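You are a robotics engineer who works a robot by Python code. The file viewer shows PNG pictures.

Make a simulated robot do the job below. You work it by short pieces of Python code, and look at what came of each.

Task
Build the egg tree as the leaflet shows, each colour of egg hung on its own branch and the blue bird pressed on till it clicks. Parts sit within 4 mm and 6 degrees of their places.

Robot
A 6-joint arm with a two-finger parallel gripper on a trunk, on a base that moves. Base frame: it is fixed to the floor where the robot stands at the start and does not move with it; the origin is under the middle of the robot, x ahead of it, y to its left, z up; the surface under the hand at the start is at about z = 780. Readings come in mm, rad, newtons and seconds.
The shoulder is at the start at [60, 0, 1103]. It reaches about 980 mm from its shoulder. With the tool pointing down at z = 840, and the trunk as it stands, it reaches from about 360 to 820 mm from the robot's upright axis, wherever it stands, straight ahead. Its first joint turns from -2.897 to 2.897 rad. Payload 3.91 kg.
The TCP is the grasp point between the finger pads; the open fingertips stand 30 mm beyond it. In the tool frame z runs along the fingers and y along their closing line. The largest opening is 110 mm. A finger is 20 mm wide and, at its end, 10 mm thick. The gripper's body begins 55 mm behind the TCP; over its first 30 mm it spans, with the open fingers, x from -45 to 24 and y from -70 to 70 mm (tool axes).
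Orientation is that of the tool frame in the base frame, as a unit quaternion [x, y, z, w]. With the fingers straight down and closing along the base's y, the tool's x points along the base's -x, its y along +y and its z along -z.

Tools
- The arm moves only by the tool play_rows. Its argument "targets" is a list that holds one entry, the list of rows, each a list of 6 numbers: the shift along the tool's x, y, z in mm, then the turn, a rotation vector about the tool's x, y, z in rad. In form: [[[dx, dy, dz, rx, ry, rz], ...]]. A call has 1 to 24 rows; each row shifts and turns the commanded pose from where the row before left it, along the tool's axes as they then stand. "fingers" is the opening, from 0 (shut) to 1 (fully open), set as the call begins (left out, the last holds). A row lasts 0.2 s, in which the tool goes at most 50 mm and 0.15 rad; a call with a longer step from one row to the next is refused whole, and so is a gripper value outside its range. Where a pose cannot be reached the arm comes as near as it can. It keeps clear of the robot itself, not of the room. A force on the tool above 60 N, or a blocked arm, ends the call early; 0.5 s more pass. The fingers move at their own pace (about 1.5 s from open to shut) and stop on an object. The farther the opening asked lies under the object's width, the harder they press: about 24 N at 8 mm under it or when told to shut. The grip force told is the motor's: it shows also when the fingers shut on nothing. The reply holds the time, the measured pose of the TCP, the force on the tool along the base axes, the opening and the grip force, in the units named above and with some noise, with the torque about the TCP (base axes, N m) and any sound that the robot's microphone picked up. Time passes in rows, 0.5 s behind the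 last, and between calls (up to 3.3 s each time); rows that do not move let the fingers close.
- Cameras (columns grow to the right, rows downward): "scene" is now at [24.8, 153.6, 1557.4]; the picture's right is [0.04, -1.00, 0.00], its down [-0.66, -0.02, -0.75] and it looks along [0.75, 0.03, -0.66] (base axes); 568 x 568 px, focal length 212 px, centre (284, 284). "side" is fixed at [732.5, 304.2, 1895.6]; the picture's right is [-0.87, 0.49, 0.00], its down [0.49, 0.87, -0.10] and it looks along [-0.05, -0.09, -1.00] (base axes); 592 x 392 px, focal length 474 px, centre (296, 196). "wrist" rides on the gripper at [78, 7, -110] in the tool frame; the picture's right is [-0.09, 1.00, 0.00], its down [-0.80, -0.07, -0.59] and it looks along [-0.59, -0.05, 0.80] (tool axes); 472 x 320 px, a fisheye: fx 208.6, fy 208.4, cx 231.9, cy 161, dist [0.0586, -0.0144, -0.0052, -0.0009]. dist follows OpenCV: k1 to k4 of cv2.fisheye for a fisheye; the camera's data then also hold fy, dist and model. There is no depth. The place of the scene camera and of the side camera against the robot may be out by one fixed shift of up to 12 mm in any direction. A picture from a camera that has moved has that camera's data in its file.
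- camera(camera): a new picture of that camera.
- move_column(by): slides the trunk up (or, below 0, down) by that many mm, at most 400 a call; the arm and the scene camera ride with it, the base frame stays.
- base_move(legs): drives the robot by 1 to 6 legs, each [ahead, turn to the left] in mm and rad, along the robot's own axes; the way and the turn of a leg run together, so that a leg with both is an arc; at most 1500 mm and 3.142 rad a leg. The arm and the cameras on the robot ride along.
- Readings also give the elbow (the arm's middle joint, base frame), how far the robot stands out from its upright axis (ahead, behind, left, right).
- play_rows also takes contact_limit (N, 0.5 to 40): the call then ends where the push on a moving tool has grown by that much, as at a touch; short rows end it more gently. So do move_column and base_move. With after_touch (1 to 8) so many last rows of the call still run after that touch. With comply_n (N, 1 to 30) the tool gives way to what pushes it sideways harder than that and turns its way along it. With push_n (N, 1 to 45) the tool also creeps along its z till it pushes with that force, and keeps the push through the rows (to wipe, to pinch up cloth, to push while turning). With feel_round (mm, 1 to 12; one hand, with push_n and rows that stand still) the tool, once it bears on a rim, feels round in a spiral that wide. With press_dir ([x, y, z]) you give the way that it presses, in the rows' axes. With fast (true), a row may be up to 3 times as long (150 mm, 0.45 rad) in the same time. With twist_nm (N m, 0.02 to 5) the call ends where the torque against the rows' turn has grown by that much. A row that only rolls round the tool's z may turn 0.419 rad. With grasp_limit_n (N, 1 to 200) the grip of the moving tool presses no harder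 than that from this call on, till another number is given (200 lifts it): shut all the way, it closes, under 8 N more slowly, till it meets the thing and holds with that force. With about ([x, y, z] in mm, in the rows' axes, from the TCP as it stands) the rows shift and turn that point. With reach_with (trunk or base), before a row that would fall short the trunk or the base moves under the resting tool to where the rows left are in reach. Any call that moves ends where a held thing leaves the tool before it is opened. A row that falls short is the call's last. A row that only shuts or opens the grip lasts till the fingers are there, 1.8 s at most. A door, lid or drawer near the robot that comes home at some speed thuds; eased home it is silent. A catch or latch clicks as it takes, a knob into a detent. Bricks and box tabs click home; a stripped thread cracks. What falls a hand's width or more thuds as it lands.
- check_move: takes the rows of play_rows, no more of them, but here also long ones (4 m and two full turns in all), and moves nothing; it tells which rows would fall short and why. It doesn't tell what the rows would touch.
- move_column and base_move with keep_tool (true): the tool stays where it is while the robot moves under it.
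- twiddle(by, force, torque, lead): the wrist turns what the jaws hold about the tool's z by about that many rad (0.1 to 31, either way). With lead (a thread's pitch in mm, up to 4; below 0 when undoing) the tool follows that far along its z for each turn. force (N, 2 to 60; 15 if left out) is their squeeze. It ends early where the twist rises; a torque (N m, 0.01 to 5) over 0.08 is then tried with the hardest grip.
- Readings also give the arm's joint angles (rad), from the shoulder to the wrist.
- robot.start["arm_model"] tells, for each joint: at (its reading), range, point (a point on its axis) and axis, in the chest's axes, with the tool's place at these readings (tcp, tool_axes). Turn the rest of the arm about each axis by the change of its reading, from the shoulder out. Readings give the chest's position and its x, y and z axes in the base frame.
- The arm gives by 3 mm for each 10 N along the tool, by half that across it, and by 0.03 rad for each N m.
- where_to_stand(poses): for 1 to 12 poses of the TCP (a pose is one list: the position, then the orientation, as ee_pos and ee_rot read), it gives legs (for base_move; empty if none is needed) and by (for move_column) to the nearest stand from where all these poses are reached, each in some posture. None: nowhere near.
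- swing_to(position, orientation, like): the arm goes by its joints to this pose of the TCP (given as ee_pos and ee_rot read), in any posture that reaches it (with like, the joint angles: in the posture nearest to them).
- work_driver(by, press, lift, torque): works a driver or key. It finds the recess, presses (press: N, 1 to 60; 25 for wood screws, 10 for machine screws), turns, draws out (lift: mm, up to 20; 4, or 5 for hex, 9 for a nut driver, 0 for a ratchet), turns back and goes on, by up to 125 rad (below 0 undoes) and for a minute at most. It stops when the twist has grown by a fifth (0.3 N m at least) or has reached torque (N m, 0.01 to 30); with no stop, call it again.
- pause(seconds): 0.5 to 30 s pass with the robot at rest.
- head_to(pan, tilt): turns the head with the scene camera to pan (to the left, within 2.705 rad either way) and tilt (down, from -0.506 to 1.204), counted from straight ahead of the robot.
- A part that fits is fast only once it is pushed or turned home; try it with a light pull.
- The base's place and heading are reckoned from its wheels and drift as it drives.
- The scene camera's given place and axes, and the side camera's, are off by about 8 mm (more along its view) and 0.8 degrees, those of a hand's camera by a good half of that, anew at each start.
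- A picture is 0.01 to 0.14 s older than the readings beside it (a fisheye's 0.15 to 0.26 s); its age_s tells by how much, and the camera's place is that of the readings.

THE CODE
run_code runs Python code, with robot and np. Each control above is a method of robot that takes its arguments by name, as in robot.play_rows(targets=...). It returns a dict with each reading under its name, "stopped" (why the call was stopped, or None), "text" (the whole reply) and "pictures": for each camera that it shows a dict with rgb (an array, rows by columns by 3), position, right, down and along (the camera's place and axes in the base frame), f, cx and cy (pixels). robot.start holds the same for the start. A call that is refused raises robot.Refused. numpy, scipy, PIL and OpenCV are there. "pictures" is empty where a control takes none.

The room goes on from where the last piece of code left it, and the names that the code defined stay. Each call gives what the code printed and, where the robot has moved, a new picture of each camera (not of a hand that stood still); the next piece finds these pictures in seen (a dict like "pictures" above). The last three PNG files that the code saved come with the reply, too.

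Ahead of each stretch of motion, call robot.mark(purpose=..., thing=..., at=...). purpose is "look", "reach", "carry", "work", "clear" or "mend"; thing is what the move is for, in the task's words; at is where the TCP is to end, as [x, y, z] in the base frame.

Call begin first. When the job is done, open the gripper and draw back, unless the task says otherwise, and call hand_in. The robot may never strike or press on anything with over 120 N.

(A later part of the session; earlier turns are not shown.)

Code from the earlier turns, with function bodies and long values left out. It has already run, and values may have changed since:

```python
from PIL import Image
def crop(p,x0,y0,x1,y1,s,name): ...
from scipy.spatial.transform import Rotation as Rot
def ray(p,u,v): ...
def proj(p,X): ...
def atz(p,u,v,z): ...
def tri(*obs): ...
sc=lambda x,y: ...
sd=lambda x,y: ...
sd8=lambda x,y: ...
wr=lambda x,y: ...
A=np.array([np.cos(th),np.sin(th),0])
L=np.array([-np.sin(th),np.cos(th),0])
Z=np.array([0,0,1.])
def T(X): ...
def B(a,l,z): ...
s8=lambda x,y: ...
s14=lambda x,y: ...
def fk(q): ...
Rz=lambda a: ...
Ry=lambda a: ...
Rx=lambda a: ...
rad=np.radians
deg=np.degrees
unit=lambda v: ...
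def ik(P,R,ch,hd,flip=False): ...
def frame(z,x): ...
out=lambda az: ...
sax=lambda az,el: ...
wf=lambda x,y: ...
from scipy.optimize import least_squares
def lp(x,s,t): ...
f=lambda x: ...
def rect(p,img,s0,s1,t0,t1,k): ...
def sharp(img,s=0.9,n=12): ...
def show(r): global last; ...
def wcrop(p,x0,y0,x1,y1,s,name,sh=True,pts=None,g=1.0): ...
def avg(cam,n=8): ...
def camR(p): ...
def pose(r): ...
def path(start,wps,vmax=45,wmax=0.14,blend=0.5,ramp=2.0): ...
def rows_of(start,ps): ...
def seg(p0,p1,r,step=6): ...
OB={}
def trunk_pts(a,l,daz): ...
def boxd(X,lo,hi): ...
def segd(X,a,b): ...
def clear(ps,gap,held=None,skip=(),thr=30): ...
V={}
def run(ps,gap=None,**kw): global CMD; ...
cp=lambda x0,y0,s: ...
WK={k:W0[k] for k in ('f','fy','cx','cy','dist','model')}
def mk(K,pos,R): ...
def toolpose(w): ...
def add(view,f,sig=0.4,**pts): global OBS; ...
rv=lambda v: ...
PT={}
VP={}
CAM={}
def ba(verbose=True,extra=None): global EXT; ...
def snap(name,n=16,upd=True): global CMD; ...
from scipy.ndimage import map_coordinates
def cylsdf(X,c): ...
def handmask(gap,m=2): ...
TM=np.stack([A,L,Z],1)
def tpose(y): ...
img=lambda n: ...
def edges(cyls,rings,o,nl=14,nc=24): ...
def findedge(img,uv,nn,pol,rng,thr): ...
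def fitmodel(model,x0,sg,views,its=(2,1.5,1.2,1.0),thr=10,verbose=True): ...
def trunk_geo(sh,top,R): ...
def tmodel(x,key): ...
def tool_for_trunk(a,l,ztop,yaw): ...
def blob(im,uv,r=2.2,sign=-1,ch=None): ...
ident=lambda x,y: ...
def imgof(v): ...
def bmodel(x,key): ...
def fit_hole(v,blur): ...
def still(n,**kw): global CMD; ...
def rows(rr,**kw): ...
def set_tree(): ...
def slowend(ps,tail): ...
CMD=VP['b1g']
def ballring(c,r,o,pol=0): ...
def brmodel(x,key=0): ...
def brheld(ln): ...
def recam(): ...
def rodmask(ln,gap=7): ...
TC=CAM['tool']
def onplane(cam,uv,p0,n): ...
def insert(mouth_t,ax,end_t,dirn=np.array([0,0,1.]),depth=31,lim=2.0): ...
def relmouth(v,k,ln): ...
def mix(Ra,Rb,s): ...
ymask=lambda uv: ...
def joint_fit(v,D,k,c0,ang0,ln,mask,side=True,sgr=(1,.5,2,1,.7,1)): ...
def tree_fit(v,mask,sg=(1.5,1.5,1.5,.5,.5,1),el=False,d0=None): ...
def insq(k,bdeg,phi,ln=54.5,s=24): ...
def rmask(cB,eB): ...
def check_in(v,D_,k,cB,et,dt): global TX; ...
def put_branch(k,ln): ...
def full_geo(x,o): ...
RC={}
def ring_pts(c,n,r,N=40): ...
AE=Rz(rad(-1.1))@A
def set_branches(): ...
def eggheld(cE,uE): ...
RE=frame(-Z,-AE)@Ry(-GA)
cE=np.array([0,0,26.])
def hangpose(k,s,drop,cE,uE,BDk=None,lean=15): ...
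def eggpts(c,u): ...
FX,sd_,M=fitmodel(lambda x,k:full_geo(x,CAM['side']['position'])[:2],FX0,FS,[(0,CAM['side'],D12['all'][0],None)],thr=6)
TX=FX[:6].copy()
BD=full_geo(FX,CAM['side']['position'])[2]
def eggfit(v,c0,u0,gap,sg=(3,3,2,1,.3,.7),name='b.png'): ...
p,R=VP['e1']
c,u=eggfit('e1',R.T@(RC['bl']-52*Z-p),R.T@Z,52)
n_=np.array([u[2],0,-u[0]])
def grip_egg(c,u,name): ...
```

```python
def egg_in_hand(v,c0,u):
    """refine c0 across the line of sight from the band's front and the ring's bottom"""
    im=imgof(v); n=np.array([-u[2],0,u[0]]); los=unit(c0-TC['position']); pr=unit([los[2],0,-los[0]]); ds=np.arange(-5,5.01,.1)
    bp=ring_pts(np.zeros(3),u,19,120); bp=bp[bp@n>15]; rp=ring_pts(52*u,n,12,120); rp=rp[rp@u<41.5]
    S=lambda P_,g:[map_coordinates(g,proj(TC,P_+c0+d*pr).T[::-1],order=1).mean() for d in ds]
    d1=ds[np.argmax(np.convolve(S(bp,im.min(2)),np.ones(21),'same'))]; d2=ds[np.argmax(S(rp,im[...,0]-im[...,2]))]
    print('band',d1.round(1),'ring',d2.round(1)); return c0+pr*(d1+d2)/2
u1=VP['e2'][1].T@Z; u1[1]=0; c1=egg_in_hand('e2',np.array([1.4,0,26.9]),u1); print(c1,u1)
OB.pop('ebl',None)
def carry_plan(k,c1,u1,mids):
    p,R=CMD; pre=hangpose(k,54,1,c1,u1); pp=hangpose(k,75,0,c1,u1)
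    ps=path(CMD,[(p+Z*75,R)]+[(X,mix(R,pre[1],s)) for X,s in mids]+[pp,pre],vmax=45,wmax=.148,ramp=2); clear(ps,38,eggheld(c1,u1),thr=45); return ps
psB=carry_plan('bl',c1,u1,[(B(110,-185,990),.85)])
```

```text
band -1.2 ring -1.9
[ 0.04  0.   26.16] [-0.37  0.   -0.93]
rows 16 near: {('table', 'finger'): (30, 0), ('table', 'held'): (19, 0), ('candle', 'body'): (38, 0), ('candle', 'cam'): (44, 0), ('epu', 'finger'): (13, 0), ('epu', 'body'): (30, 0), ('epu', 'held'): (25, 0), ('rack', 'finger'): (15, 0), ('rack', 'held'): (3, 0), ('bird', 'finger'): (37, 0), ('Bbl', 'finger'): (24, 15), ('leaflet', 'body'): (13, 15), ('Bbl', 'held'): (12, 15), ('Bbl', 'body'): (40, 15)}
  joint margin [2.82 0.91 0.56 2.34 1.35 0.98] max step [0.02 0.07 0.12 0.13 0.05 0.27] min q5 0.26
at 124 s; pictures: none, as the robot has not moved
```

```python
LEAN={'bl':10,'pi':15,'ye':12,'or':15,'pu':15}
_hp=hangpose
def hangpose(k,s,drop,cE,uE,BDk=None): return _hp(k,s,drop,cE,uE,BDk,LEAN[k])
def carry_plan(k,c1,u1,mids,sp=75,off=np.zeros(3)):
    p,R=CMD; pre=hangpose(k,54,1,c1,u1); pp=hangpose(k,sp,0,c1,u1)
    ps=path(CMD,[(p+Z*75,R)]+[(X,mix(R,pre[1],s)) for X,s in mids]+[(pp[0]+off,pp[1]),pre],vmax=45,wmax=.148,ramp=2); clear(ps,38,eggheld(c1,u1),thr=45); return ps
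psB=carry_plan('bl',c1,u1,[(B(110,-185,990),.9)],72,A*8); clear([hangpose('bl',11,4.5,c1,u1)],38,eggheld(c1,u1),thr=45)
robot.mark(purpose='carry',thing='blue egg',at=list(hangpose('bl',11,4.5,c1,u1)[0]))
r=run(psB+[psB[-1]]*2); w=snap('h1'); S8=avg('scene',6); D8=avg('side',6)
def overlay(v,k,c1,u1,S_,D_):
    p,R=VP[v]; rc=p+R@(c1+52*u1); X=np.vstack([p+eggpts(c1,u1)[30:50]@R.T,[BD[k][0]+BD[k][1]*s for s in(0,41)]])
    for cam,I,nm,h in(('S2',S_,'a.png',25),('side',D_,'c.png',45)):
        u_,v_=proj(CAM[cam],rc).astype(int); wcrop(I,u_-h,v_-h,u_+h,v_+h,450/h,nm,pts=proj(CAM[cam],X))
def eggmask(c1,u1):
    hm=handmask(37); q=proj(TC,np.array([c1,c1+14*u1]))
    return lambda uv:hm(uv)&(np.linalg.norm(uv-q[0],axis=1)>31)&(np.linalg.norm(uv-q[1],axis=1)>27)
def tree_now(v,c1,u1):
    cam=CAM[v]; mk_=eggmask(c1,u1)
    def mdl(x,k):
        y=FX.copy(); y[:6]+=x; cy,ri,_=full_geo(y,cam['position']); top,Rr=tpose(y[:6]); b=top-Rr@Z*308.5
        return cy,ri+[(b+Rr@(-A)*29.3,Z,4.4,0)]
    x,s,M=fitmodel(mdl,np.zeros(6),[3,3,1.5,.3,.3,.4],[(0,cam,imgof(v),mk_)],its=(4,3,2,1.2),thr=7); print('tree shift',x,s)
    y=FX.copy(); y[:6]+=x
    wcrop(V[v],60,0,400,210,4,'b.png',g=1.2,pts=proj(cam,edges(*mdl(x,0),cam['position'])[0][M[0][0]]))
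    return full_geo(y,cam['position'])[2]
overlay('h1','bl',c1,u1,S8,D8); bd=tree_now('h1',c1,u1); print((bd['bl'][0]-BD['bl'][0])@TM)
```

```text
rows 17 near: {('table', 'finger'): (29, 0), ('table', 'held'): (19, 0), ('candle', 'body'): (38, 0), ('candle', 'cam'): (44, 0), ('epu', 'finger'): (13, 0), ('epu', 'body'): (29, 0), ('epu', 'held'): (25, 0), ('rack', 'finger'): (14, 0), ('rack', 'held'): (3, 0), ('bird', 'finger'): (37, 0), ('leaflet', 'body'): (16, 16), ('Bbl', 'finger'): (25, 16), ('Bbl', 'held'): (13, 16), ('Bbl', 'body'): (39, 16)}
  joint margin [2.82 0.91 0.56 2.5  1.33 1.16] max step [0.02 0.06 0.13 0.1  0.06 0.24] min q5 0.26
rows 1 near: {('Bbl', 'finger'): (14, 0), ('Bbl', 'body'): (8, 0), ('Bbl', 'wrist'): (43, 0), ('Bbl', 'held'): (2, 0), ('Bor', 'body'): (32, 0), ('Bor', 'wrist'): (34, 0), ('Bor', 'arm'): (41, 0)}
  joint margin [2.74 1.37 0.57 2.47 1.54 1.19] max step  min q5 0.47
t 128.1 stop None T [   1.63 -164.08  969.4 ] F [-0.4, 0.3, 0.7] M [0.0, -0.01, 0.01] gap 36.0 11.9 q [-0.04, 0.634, 0.0, 2.005, 0.358, 0.524, -1.843]
    {'mean force': [-0.02, 0.24, -0.27], "joints allow a turn about the tool's z of": [4.887, -1.047]}
   err vs cmd (tool) [-0.25  0.88  1.14] [-2.91 -0.93  2.4 ]
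   fused [   2.11 -163.21  969.4 ] vs cmd [-1.1   0.39  1.29] [-1.51 -2.19  2.11]
n [7] rms px 0.22582251134714248
tree shift [-2.29 33.45  0.01  0.16  0.12 -0.  ] [1.54 5.48 1.5  0.37 0.31 0.4 ]
[-2.6  33.88 -0.25]
at 128 s; pictures: scene, wrist, side, a.png, c.png, b.png
```

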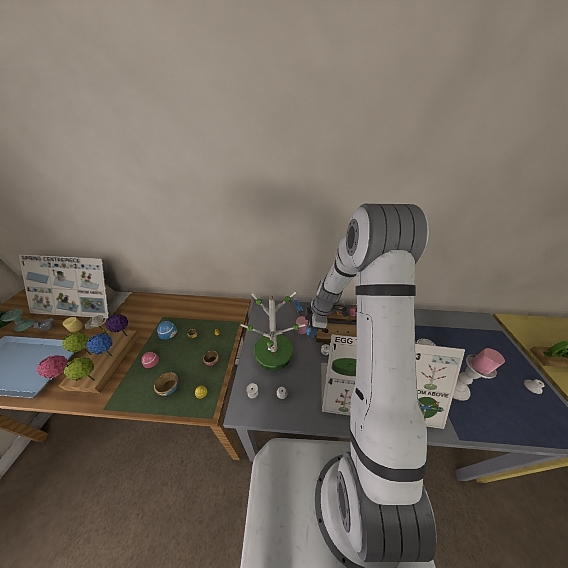

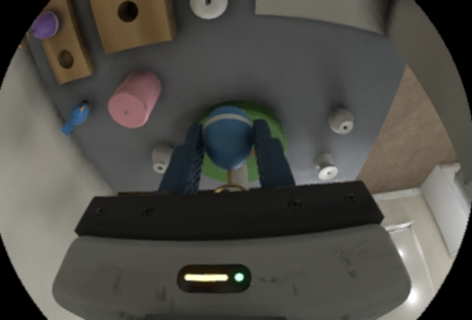

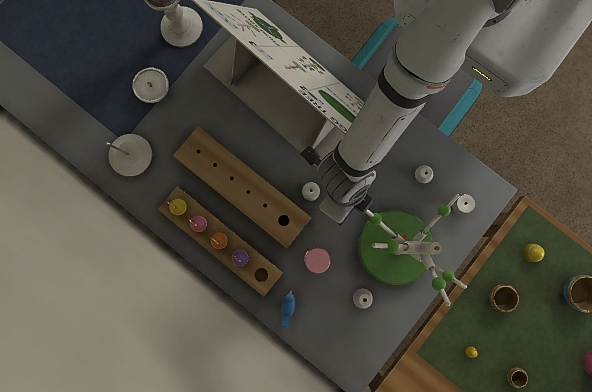

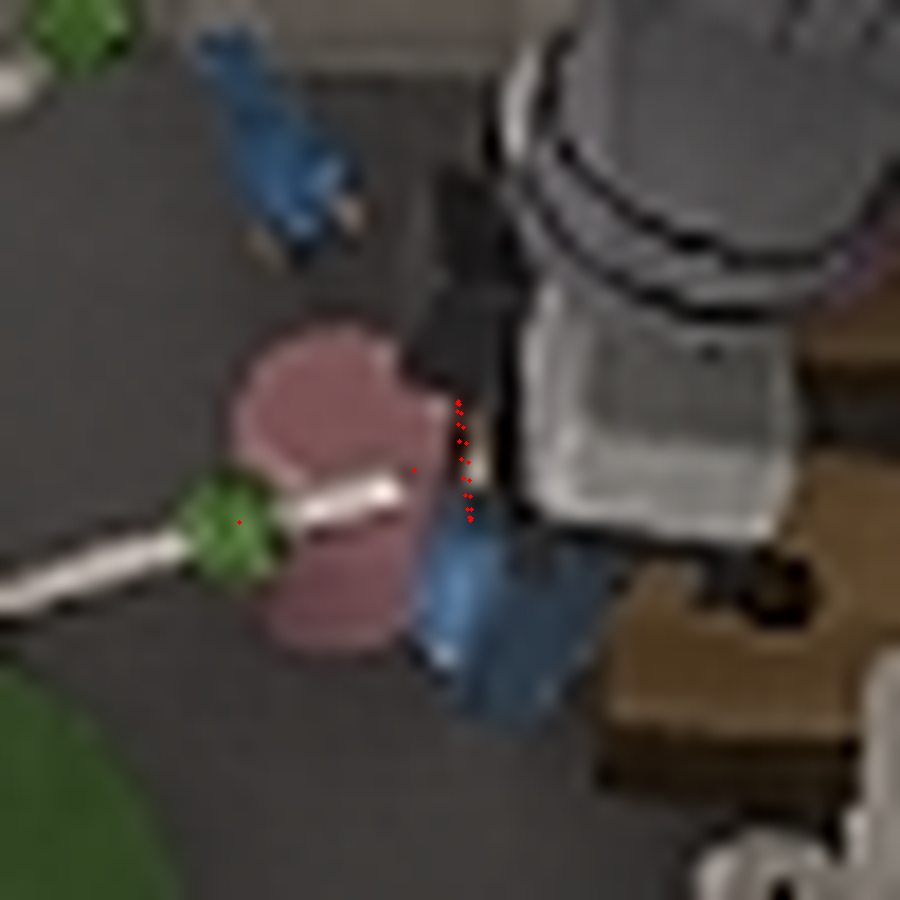

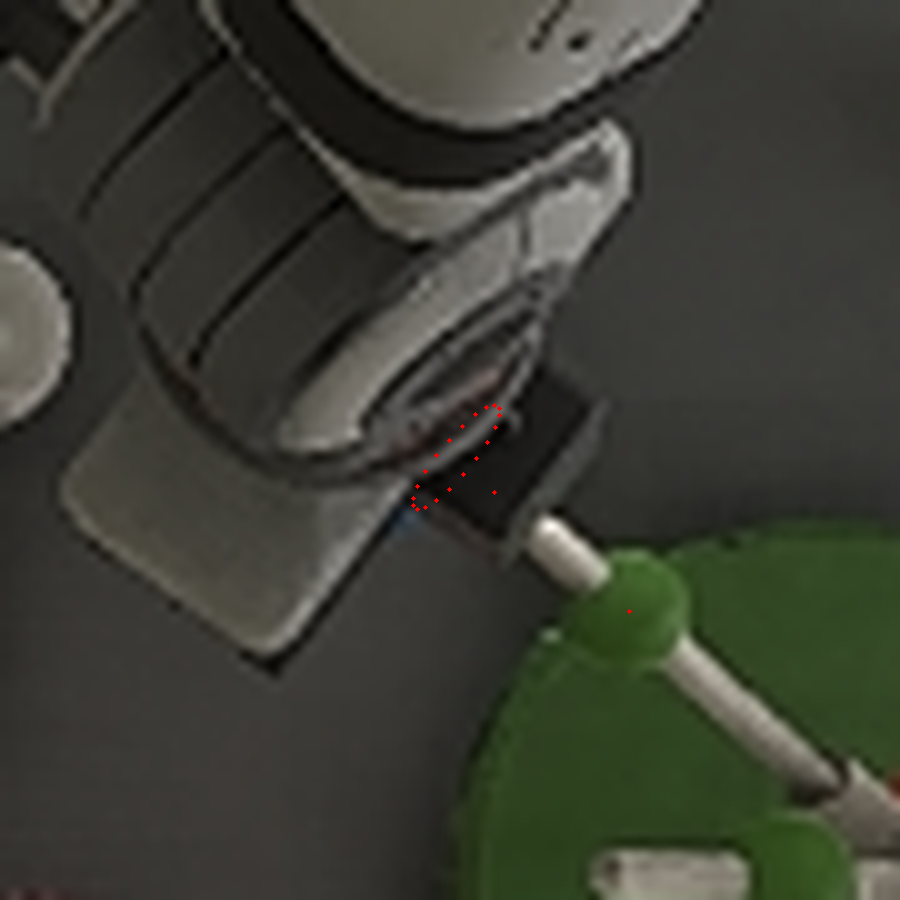

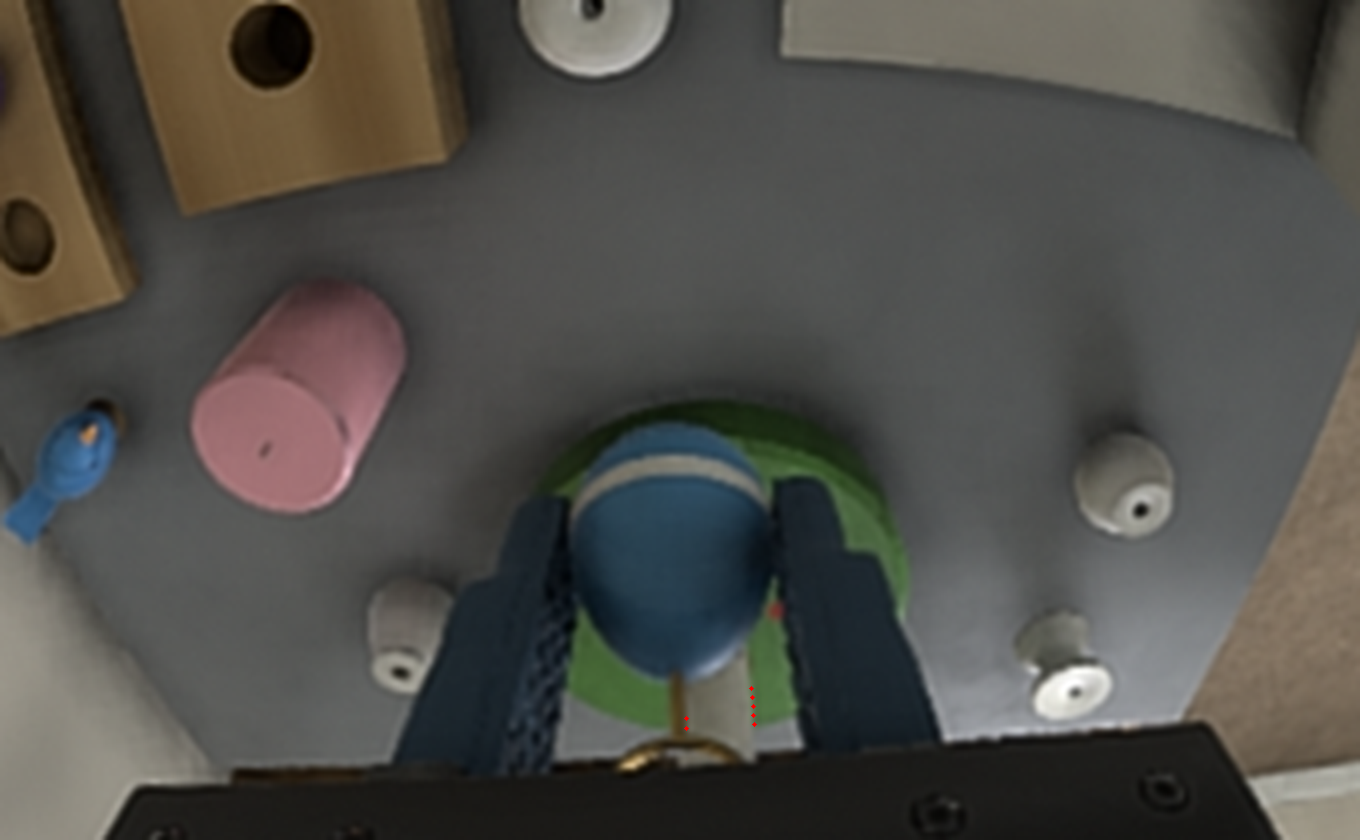

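```python
import inspect,time
print(LEAN, {k:(T(v[0]).round(1),v[1].round(2)) for k,v in BD.items()})
print({k:T(v).round(1) for k,v in PT.items()})
c=cp(60,0,4)
obs={'v1':c(1140,510),'v2':c(1075,692),'v3':c(399,672),'v4':c(593,7),'dot':c(776,611),'rhole':c(272,45),'cand':c(266,448)}
for k,u in obs.items(): print(k,u,(u-proj(CAM['h1'],PT[k])).round(2), np.linalg.norm(PT[k]-CAM['h1']['position']).round())
wcrop(V['h1'],60,0,400,210,4,'b.png',g=1.2,pts=proj(CAM['h1'],np.array([BD['bl'][0]+BD['bl'][1]*s for s in (0,39)]+[PT[k] for k in obs])))
Image.fromarray(V['h1']['rgb']).resize((944,640)).save('a.png')
print(list(OB))
```

```text
{'bl': 10, 'pi': 15, 'ye': 12, 'or': 15, 'pu': 15} {'pi': (array([ -0.2,  78.2, 950.7]), array([-0.33,  0.8 ,  0.5 ])), 'ye': (array([-89.5, -12.2, 990.9]), array([-0.8 , -0.33,  0.5 ])), 'bl': (array([   1.5, -102.3,  970.3]), array([ 0.34, -0.8 ,  0.49])), 'pu': (array([  37.2,   40.7, 1064.8]), array([0.19, 0.85, 0.5 ])), 'or': (array([  38.6,  -65.3, 1084.9]), array([ 0.74, -0.47,  0.49]))}
{'Eor': array([ 236.6, -336.9,  809.7]), 'Epi': array([ 235.4, -398.1,  810. ]), 'Epu': array([ 237.7, -275.3,  809.6]), 'Eye': array([ 234.5, -459.8,  809.9]), 'beak': array([ 222. , -139.8,  820.8]), 'cand': array([ 134.1, -135. ,  848.1]), 'dot': array([-29.5, -11.7, 813.1]), 'eBL': array([ 274.7, -178.2,  796.2]), 'eBR': array([ 269.8, -497.1,  793.3]), 'eFL': array([ 205. , -176.7,  792.4]), 'eFR': array([ 200.9, -494.6,  794. ]), 'hole': array([ -0.4, -11.8, 812.5]), 'k1': array([ 109.5, -304.2,  867.8]), 'k2': array([ 108.4, -353.8,  868.5]), 'k3': array([ 107.7, -403.1,  838.1]), 'k4': array([ 107.4, -453.3,  867.4]), 'k5': array([ 106.7, -503.1,  837.4]), 'leafTL': array([ -76.1, -217.7, 1042. ]), 'peg': array([ 110.6, -249.6, 1130.9]), 'rBL':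 array([ 156. , -204.9,  811.3]), 'rBR': array([ 151.2, -543.3,  811.2]), 'rFL': array([  66.2, -203.2,  810.2]), 'r_pi': array([  73.2, -248.8,  920.8]), 'r_pu': array([  81.1, -228.2, 1049. ]), 'r_ye': array([ 110. , -286.6,  957.7]), 'ttop': array([ 111.1, -250. , 1119.6]), 'v1': array([-176.5,  -60.2,  816. ]), 'v2': array([-176.2,   52.3,  815.8]), 'v3': array([137.2,   2. , 822.8]), 'v4': array([  18.3, -242.9,  815.3]), 'wick': array([  53.7, -694.1,  813.8]), 'yel': array([ 80.4, 266. , 796.9]), 'Ebl': array([ 238.7, -213.8,  808.1]), 'rhole': array([ 109.5, -249.2,  811.3]), 't1': array([ 108.3, -304.2,  906.8]), 't2': array([ 109.1, -354.1,  905. ]), 't3': array([ 107.6, -403.1,  876.2]), 't4': array([ 107.4, -453. ,  904.3]), 't5': array([ 106.9, -502.8,  875.6])}
v1 [344.5 127. ] [0.29 0.67] 357.0
v2 [328.25 172.5 ] [1.06 0.53] 429.0
v3 [159.25 167.5 ] [ 0.44 -0.12] 378.0
v4 [207.75   1.25] [2.11 1.9 ] 247.0
dot [253.5  152.25] [-0.17  0.3 ] 348.0
rhole [127.5   10.75] [1.18 1.03] 275.0
cand [126.  111.5] [1.2  1.35] 281.0
['leaflet', 'wall', 'table', 'candle', 'bell0', 'bell1', 'bell2', 'bell3', 'stick', 'epu', 'eor', 'epi', 'eye', 'rack', 'trunk', 'Bpi', 'Bbl', 'Bye', 'Bpu', 'Bor', 'bird']
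at 128 s; pictures: b.png, a.png
```

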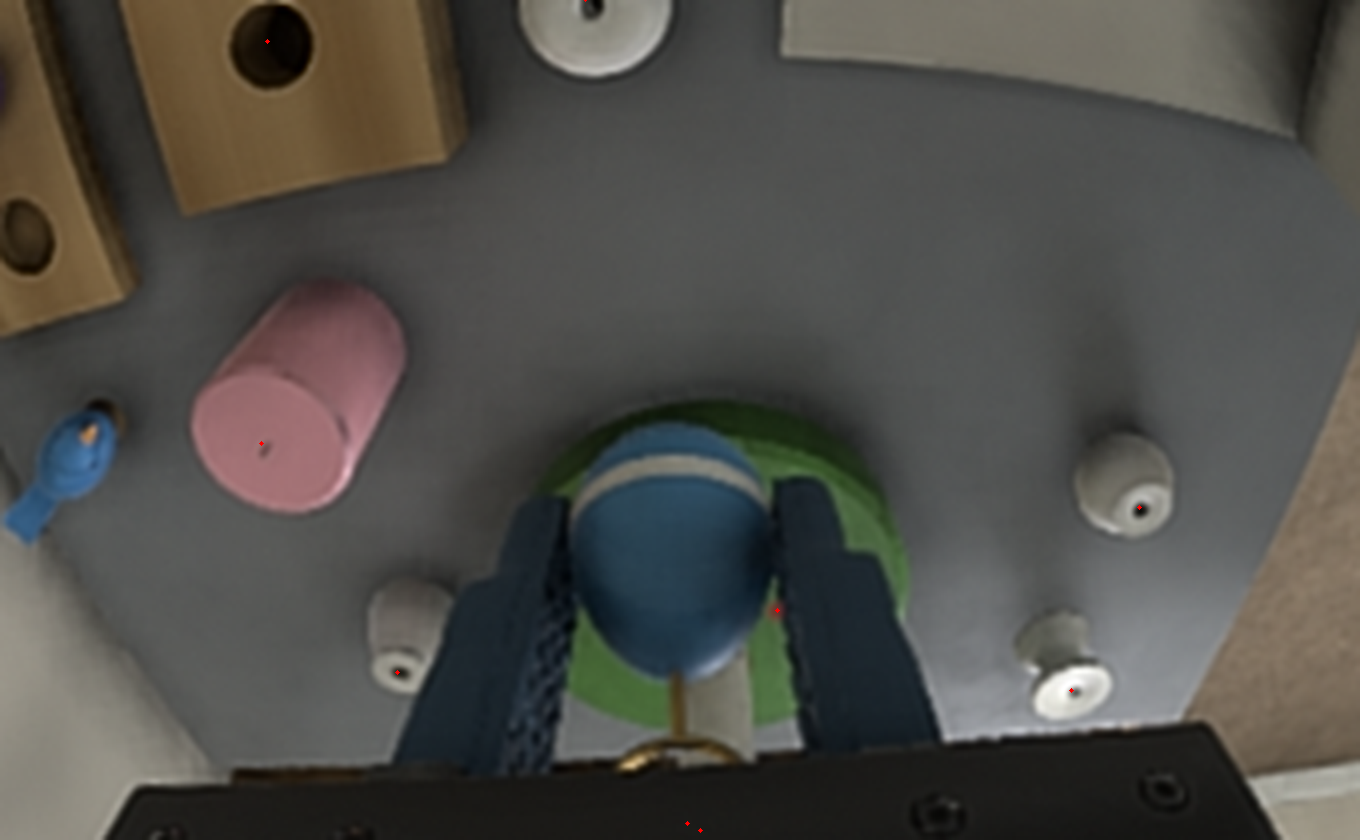

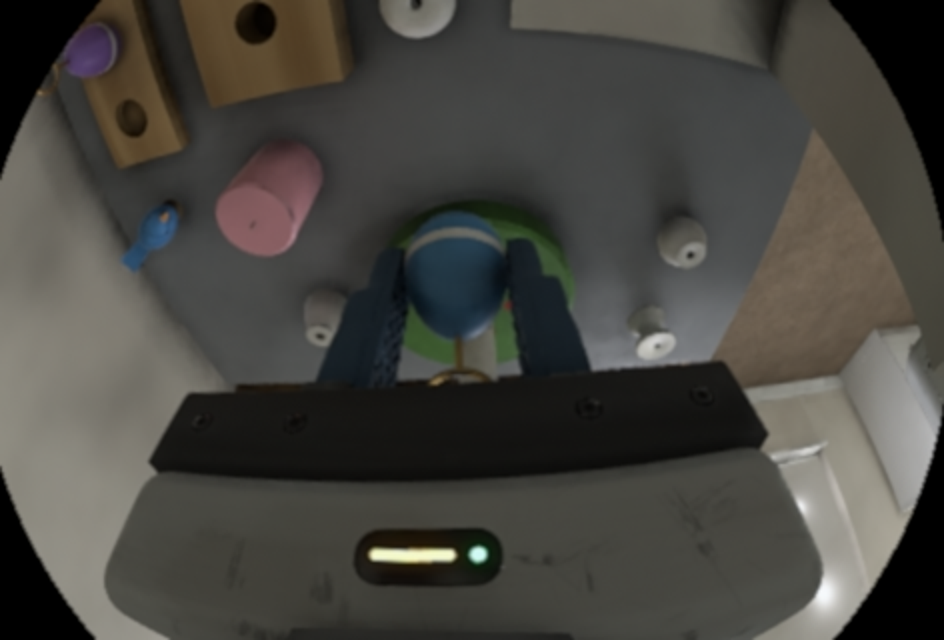

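```python
def pose_by_marks(v,obs,sp=2.5,sr=0.006):
    p,R=VP[v]
    def cam(x):
        R2=Rot.from_rotvec(x[3:]).as_matrix()@R; p2=p+x[:3]
        return mk(WK,p2+R2@TC['position'],R2@camR(TC))
    f=lambda x:np.concatenate([x[:3]/sp,x[3:]/sr]+[(proj(cam(x),PT[k])-u)/.6 for k,u in obs.items()])
    rs=least_squares(f,np.zeros(6),loss='soft_l1'); x=rs.x; sd=np.sqrt(np.diag(np.linalg.inv(rs.jac.T@rs.jac)))
    print('true minus read (a,l,z)',np.array([x[:3]@A,x[:3]@L,x[2]]).round(1),'rot',(x[3:]*1000).round(1),'sd',sd[:3].round(1),'res',(rs.fun[6:]*.6).round(1))
    return x[:3]
e=pose_by_marks('h1',obs)
off=-e*.5+.5*(-3.5*A+3*L)
def thread(k,c1,u1,off,S=((44,1),(32,1.5),(21,2.5),(13,4),(11.5,4.5))):
    return [(hangpose(k,s,d,c1,u1)[0]+off,hangpose(k,s,d,c1,u1)[1]) for s,d in S]
ps=thread('bl',c1,u1,off)
print([T(p[0]).round(1) for p in [CMD]+ps])
clear(ps,38,eggheld(c1,u1),thr=30)
p,R=ps[-1]
clear([(p-R[:,2]*s,R) for s in (0,10,25,45,70,100)],54,thr=30)
```

```text
true minus read (a,l,z) [ 1.1 -2.   0.1] rot [1.4 0.1 0.9] sd [1.  0.9 0.9] res [-0.1  0.2 -0.9 -0.1  0.4  0.5 -0.8 -0.5  0.8  0.3  0.1  0.   0.1 -0.5]
[array([   2.1, -163.2,  969.4]), array([   0.1, -153.3,  965.5]), array([  -0.1, -142.8,  959.2]), array([  -0.2, -133.2,  952.8]), array([  -0.4, -126.2,  947.4]), array([  -0.4, -124.9,  946.2])]
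rows 5 near: {('leaflet', 'body'): (23, 0), ('Bbl', 'finger'): (11, 4), ('Bbl', 'held'): (0, 4), ('Bbl', 'body'): (8, 4)}
  joint margin [2.74 1.37 0.55 2.47 1.5  1.17] max step [0.02 0.01 0.   0.01 0.01 0.01] min q5 0.46
rows 6 near: {('Bbl', 'finger'): (18, 1), ('Bbl', 'body'): (8, 0), ('Bor', 'body'): (29, 3)}
  joint margin [2.74 1.37 0.56 2.47 1.34 1.2 ] max step [0.01 0.06 0.01 0.03 0.07 0.02] min q5 0.46
at 128 s; pictures: none, as the robot has not moved
```

```python
robot.mark(purpose='carry',thing='blue egg',at=[float(v) for v in ps[-1][0]])
r=run(ps+[ps[-1]],contact_limit=4)
w=snap('h2')
S_=avg('scene',12); D_=avg('side',12)
overlay('h2','bl',c1,u1,S_,D_)
wcrop(V['h2'],60,0,400,210,4,'b.png',g=1.2)
```

```text
t 130.3 stop None T [  -0.94 -126.42  945.4 ] F [0.1, 0.3, -0.4] M [-0.04, 0.01, 0.03] gap 36.0 12.0 q [-0.119, 0.682, 0.0, 2.009, 0.403, 0.456, -1.817]
    {"joints allow a turn about the tool's z of": [4.712, -1.222]}
   err vs cmd (tool) [1.6  0.58 0.53] [ 8.69 -1.43  1.39]
   fused [  -1.43 -125.73  945.58] vs cmd [0.89 1.06 0.47] [ 7.42 -1.75  0.77]
at 130 s; pictures: scene, wrist, side, a.png, c.png, b.png
```

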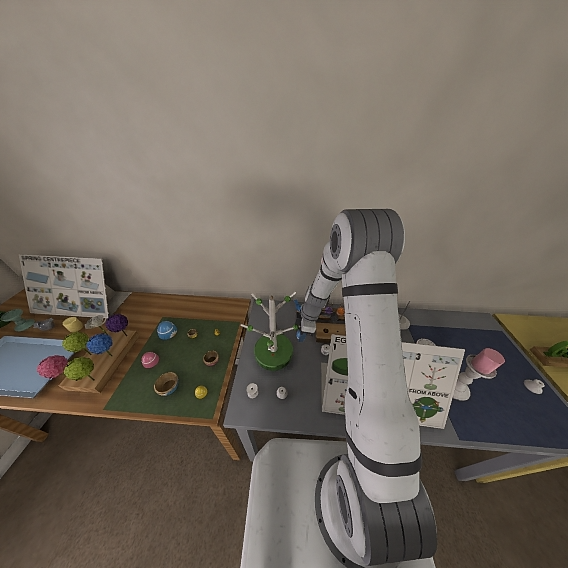

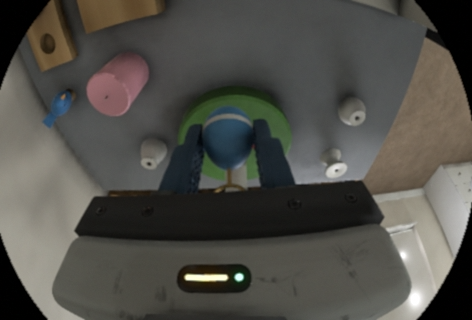

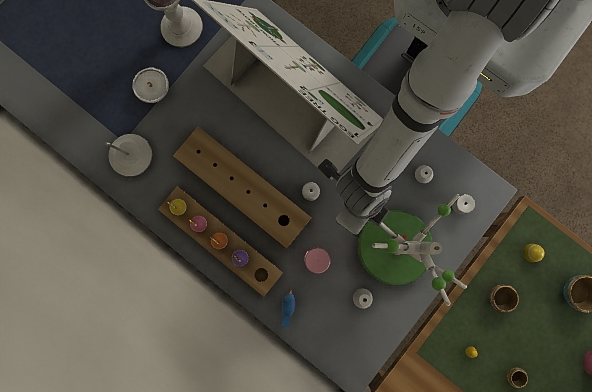

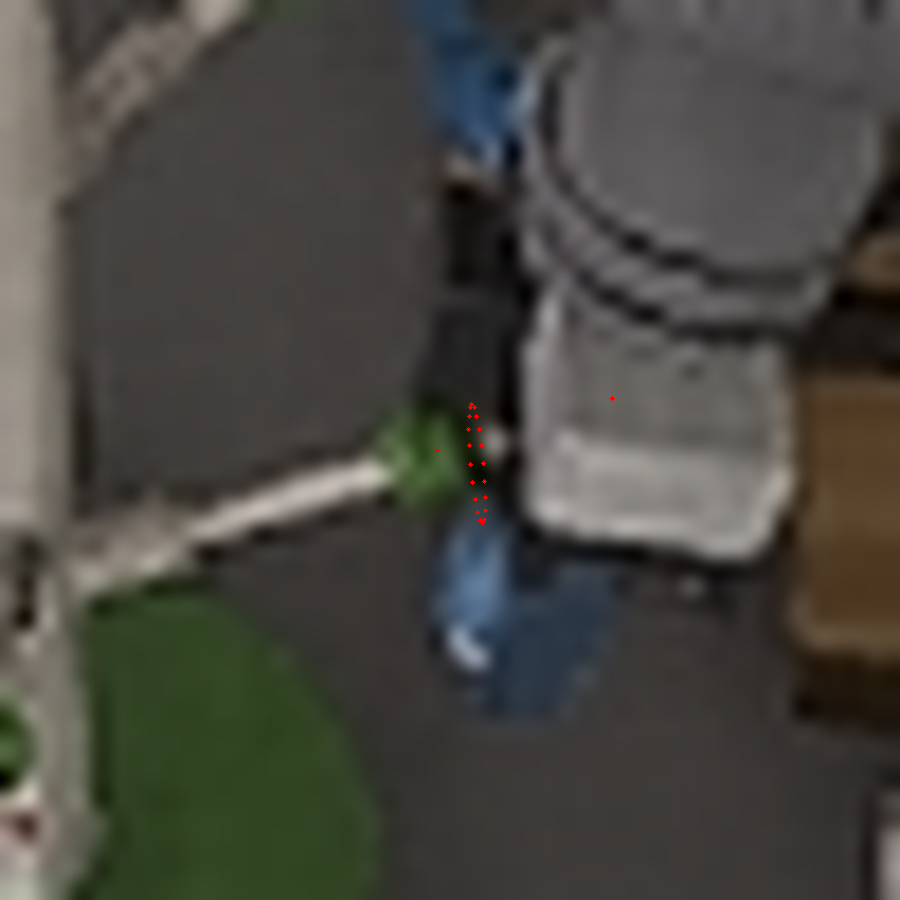

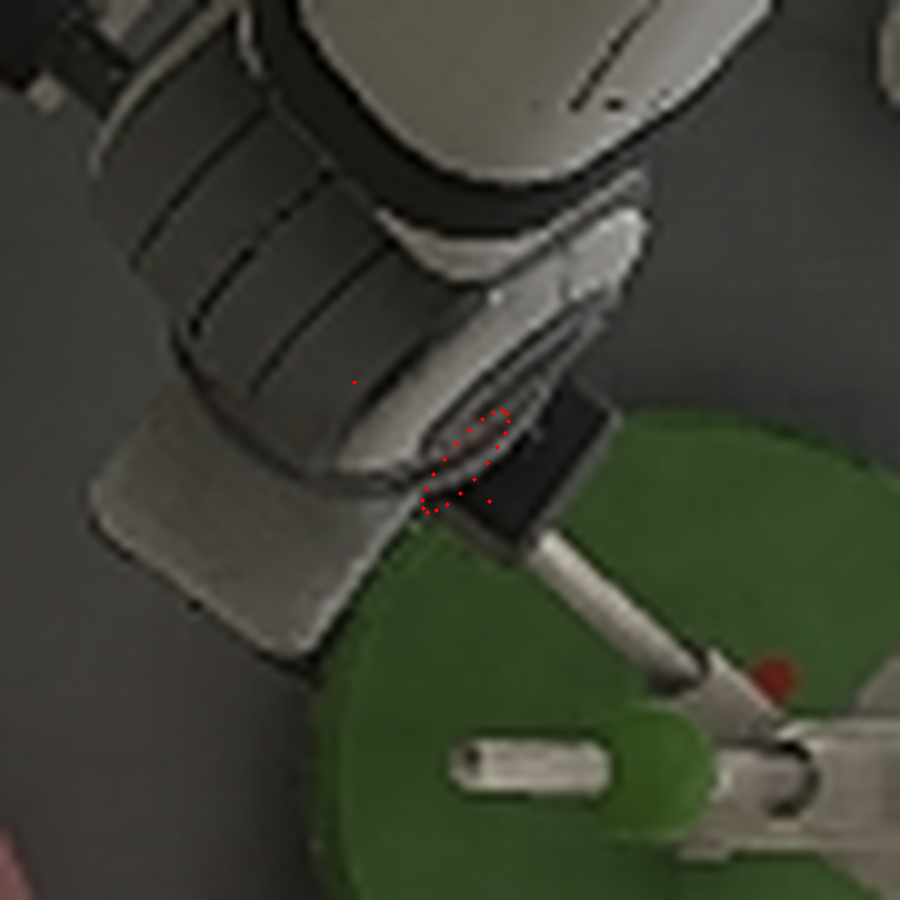

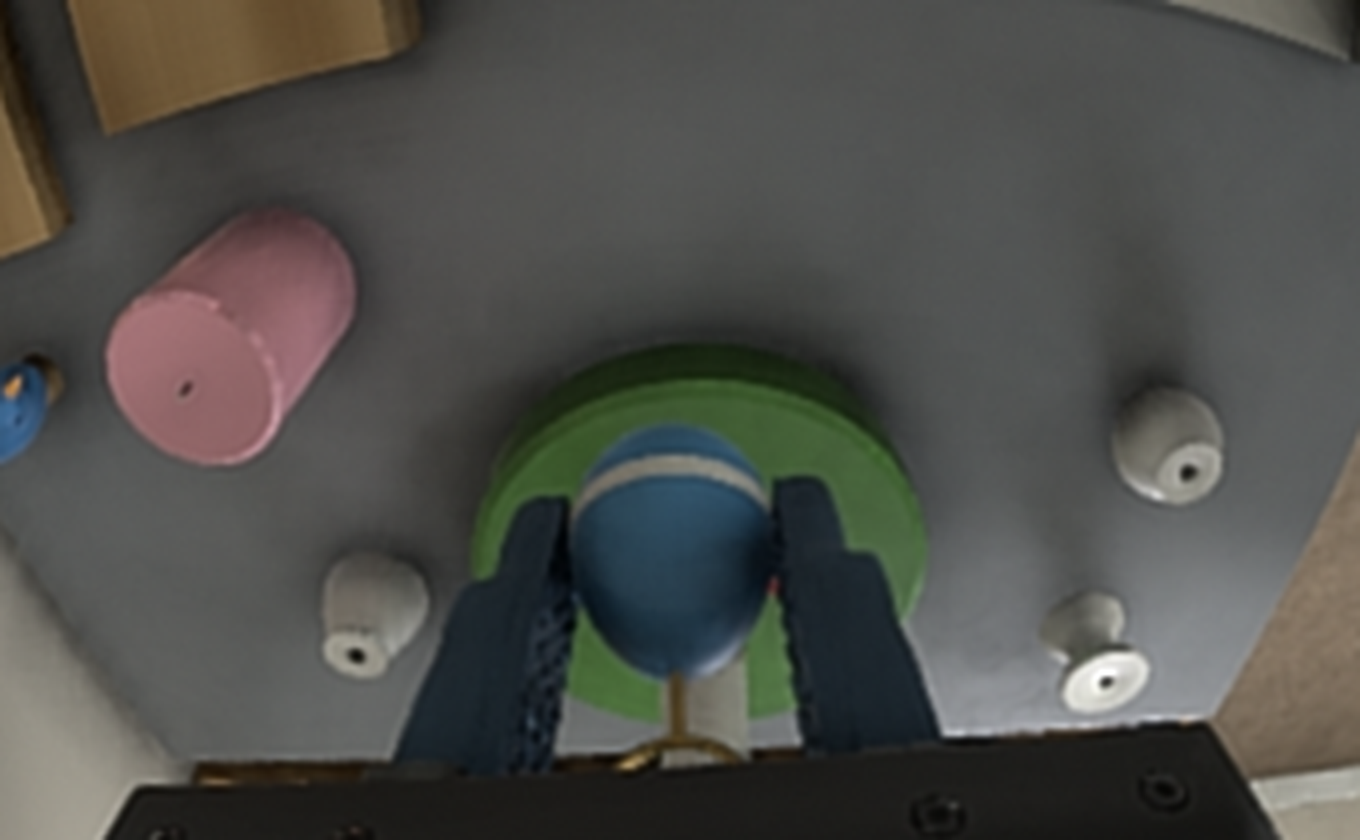

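```python
def hung(k):
    c,d=BD[k]; rc=c+d*11-Z*6.5
    return np.array([[*(rc-52*Z),19.5],[*(rc-37*Z),15],[*(rc),13]])
def hover(k,back=16):
    g=RC[k]-52*Z-RE@cE
    return g-RE[:,2]*back,RE
p,R=CMD
hv=hover('pi')
print(T(hv[0]), deg(np.linalg.norm(Rot.from_matrix(R.T@RE).as_rotvec())))
ps=path(CMD,[(p-R[:,2]*75,R),(B(120,-250,1010),mix(R,RE,.5)),(hv[0]-RE[:,2]*70,RE),hv],vmax=45,wmax=.148,ramp=2)
clear(ps,54,thr=40)
for q in ps: print(T(q[0]).round(),end=' ')
print(OB['epu'])
```

```text
[ 220.13 -399.03  844.54] 92.46166112957567
rows 17 near: {('Bbl', 'finger'): (4, 3), ('Bbl', 'body'): (18, 0), ('Bor', 'body'): (31, 1), ('Bor', 'wrist'): (36, 0), ('eor', 'finger'): (7, 16), ('epi', 'finger'): (11, 16), ('eye', 'finger'): (7, 16), ('rack', 'finger'): (18, 16), ('table', 'finger'): (33, 16), ('eor', 'body'): (36, 16), ('epi', 'body'): (36, 16), ('eye', 'body'): (36, 16)}
  joint margin [2.57 0.9  0.55 2.44 1.42 1.2 ] max step [0.04 0.08 0.08 0.04 0.06 0.13] min q5 0.31
[  -1. -128.  956.] [  -1. -133.  985.] [   6. -145. 1011.] [  23. -162. 1017.] [  45. -181. 1016.] [  66. -201. 1014.] [  87. -220. 1013.] [ 108. -240. 1010.] [ 125. -262. 1001.] [ 139. -287.  985.] [ 152. -313.  967.] [ 164. -339.  950.] [ 177. -365.  932.] [ 191. -387.  911.] [ 205. -398.  881.] [ 216. -399.  854.] [ 220. -399.  845.] [[863.98 257.54 805.6   19.  ]
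 [863.98 257.54 820.6   15.  ]
 [865.54 253.49 869.22   1.5 ]
 [867.02 249.65 866.67   1.5 ]
 [868.04 247.01 862.75   1.5 ]
 [868.44 245.98 858.04   1.5 ]
 [868.16 246.7  853.26   1.5 ]
 [867.24 249.07 849.15   1.5 ]
 [865.83 252.73 846.32   1.5 ]
 [864.14 257.13 845.21   1.5 ]
 [862.42 261.58 845.98   1.5 ]
 [860.94 265.42 848.53   1.5 ]
 [859.92 268.06 852.45   1.5 ]
 [859.52 269.1  857.16   1.5 ]
 [859.8  268.38 861.94   1.5 ]
 [860.71 266.   866.05   1.5 ]
 [862.13 262.34 868.88   1.5 ]
 [863.82 257.95 869.99   1.5 ]]
at 130 s; pictures: none, as the robot has not moved
```

```python
ps=path(CMD,[(p-R[:,2]*100+R[:,0]*15,R),(B(120,-270,1010),mix(R,RE,.5)),(hv[0]-RE[:,2]*70,RE),hv],vmax=45,wmax=.148,ramp=2)
OB['hbl']=hung('bl')
clear(ps,54,thr=30)
robot.mark(purpose='clear',thing='blue egg',at=[float(v) for v in p-R[:,2]*100])
r=run([CMD],53)
w=snap('h3',upd=False)
wcrop(V['h3'],60,0,400,210,4,'b.png',g=1.2)
```

```text
rows 17 near: {('Bbl', 'finger'): (18, 0), ('Bbl', 'body'): (19, 0), ('hbl', 'finger'): (7, 0), ('eor', 'finger'): (7, 16), ('epi', 'finger'): (11, 16), ('eye', 'finger'): (7, 16), ('rack', 'finger'): (18, 16)}
  joint margin [2.57 0.9  0.55 2.44 1.37 1.19] max step [0.04 0.09 0.08 0.04 0.08 0.15] min q5 0.31
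t 131.1 stop None T [  -0.8  -126.36  945.2 ] F [-0.3, 0.1, 0.7] M [0.0, 0.01, 0.03] gap 53.1 0.1 q [-0.119, 0.682, 0.0, 2.007, 0.403, 0.456, -1.817]
    {'mean force': [-0.26, 0.1, -0.15], "joints allow a turn about the tool's z of": [4.712, -1.222]}
   err vs cmd (tool) [ 0.7  -0.62  0.27] [-2.05  2.52  0.9 ]
   fused [  -1.13 -125.66  945.5 ] vs cmd [-0.06 -0.3   0.09] [-0.76  0.73  0.04]
at 131 s; pictures: scene, wrist, side, b.png
```

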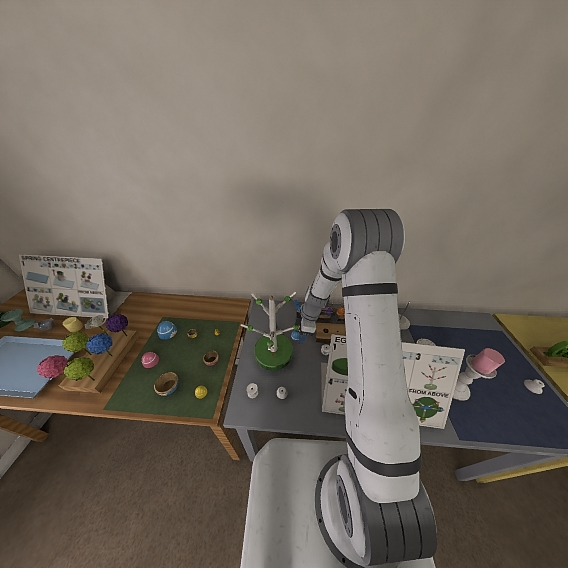

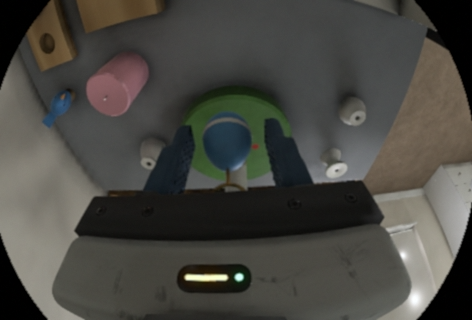

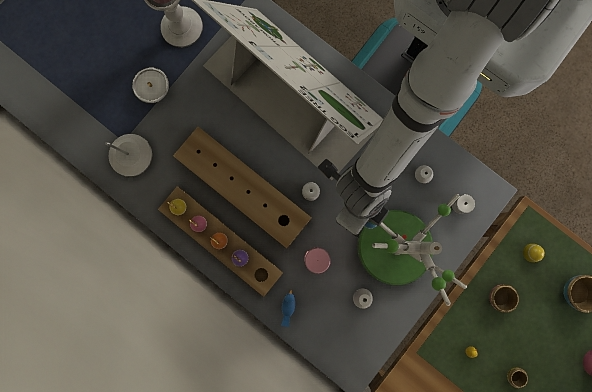

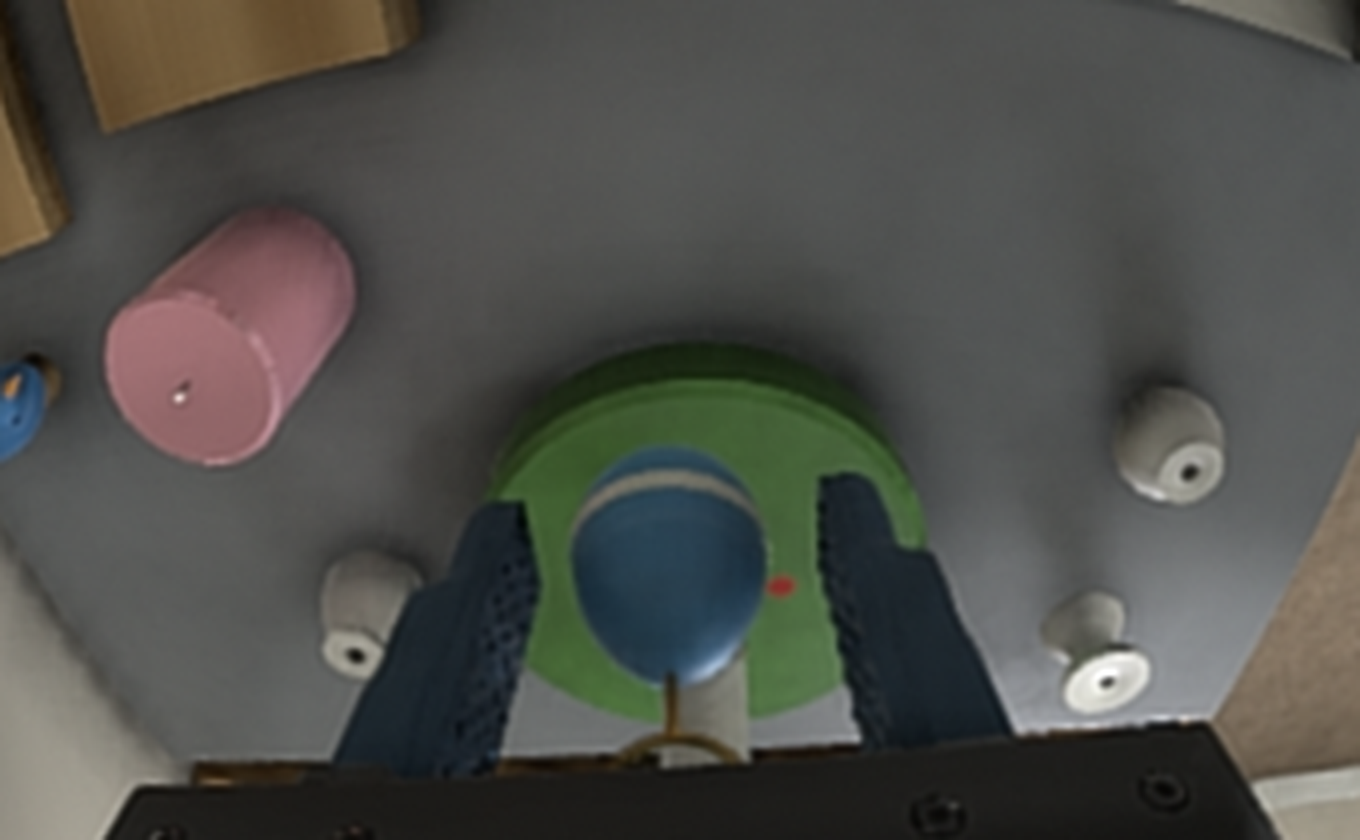

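```python
robot.mark(purpose='reach',thing='pink egg',at=[float(v) for v in RC['pi']-52*Z-RE@cE])
r=run(ps+[ps[-1]],52)
w=snap('p1')
p,R=CMD
c,u=eggfit('p1',R.T@(RC['pi']-52*Z-p),R.T@Z,52)
S_=avg('scene',12); D_=avg('side',12)
u_,v_=proj(CAM['S2'],B(0,-12,980)).astype(int); wcrop(S_,u_-45,v_-45,u_+45,v_+45,10,'a.png')
u_,v_=proj(CAM['side'],B(0,-12,980)).astype(int); wcrop(D_,u_-75,v_-75,u_+75,v_+75,6,'c.png',g=1.4)
```

```text
t 135.3 stop None T [ 221.08 -399.66  843.5 ] F [0.1, -0.8, -0.7] M [0.02, 0.0, 0.03] gap 53.1 0.0 q [0.286, 1.166, 0.0, 1.302, 0.305, 0.316, -0.525]
    {"joints allow a turn about the tool's z of": [3.491, -2.443]}
   err vs cmd (tool) [-0.5  -0.61  1.33] [-0.42  2.97  1.53]
   fused [ 220.64 -399.46  843.96] vs cmd [-0.26 -0.42  0.73] [0.09 2.23 1.  ]
n [55] rms px 0.32775847021836774
egg [-1.87  0.22 42.1  22.66 12.05 52.05] [0.3  0.08 0.93 0.86 0.17 0.39] expected [ 0.17  0.42 41.27]
at 135 s; pictures: scene, wrist, side, b.png, a.png, c.png
```

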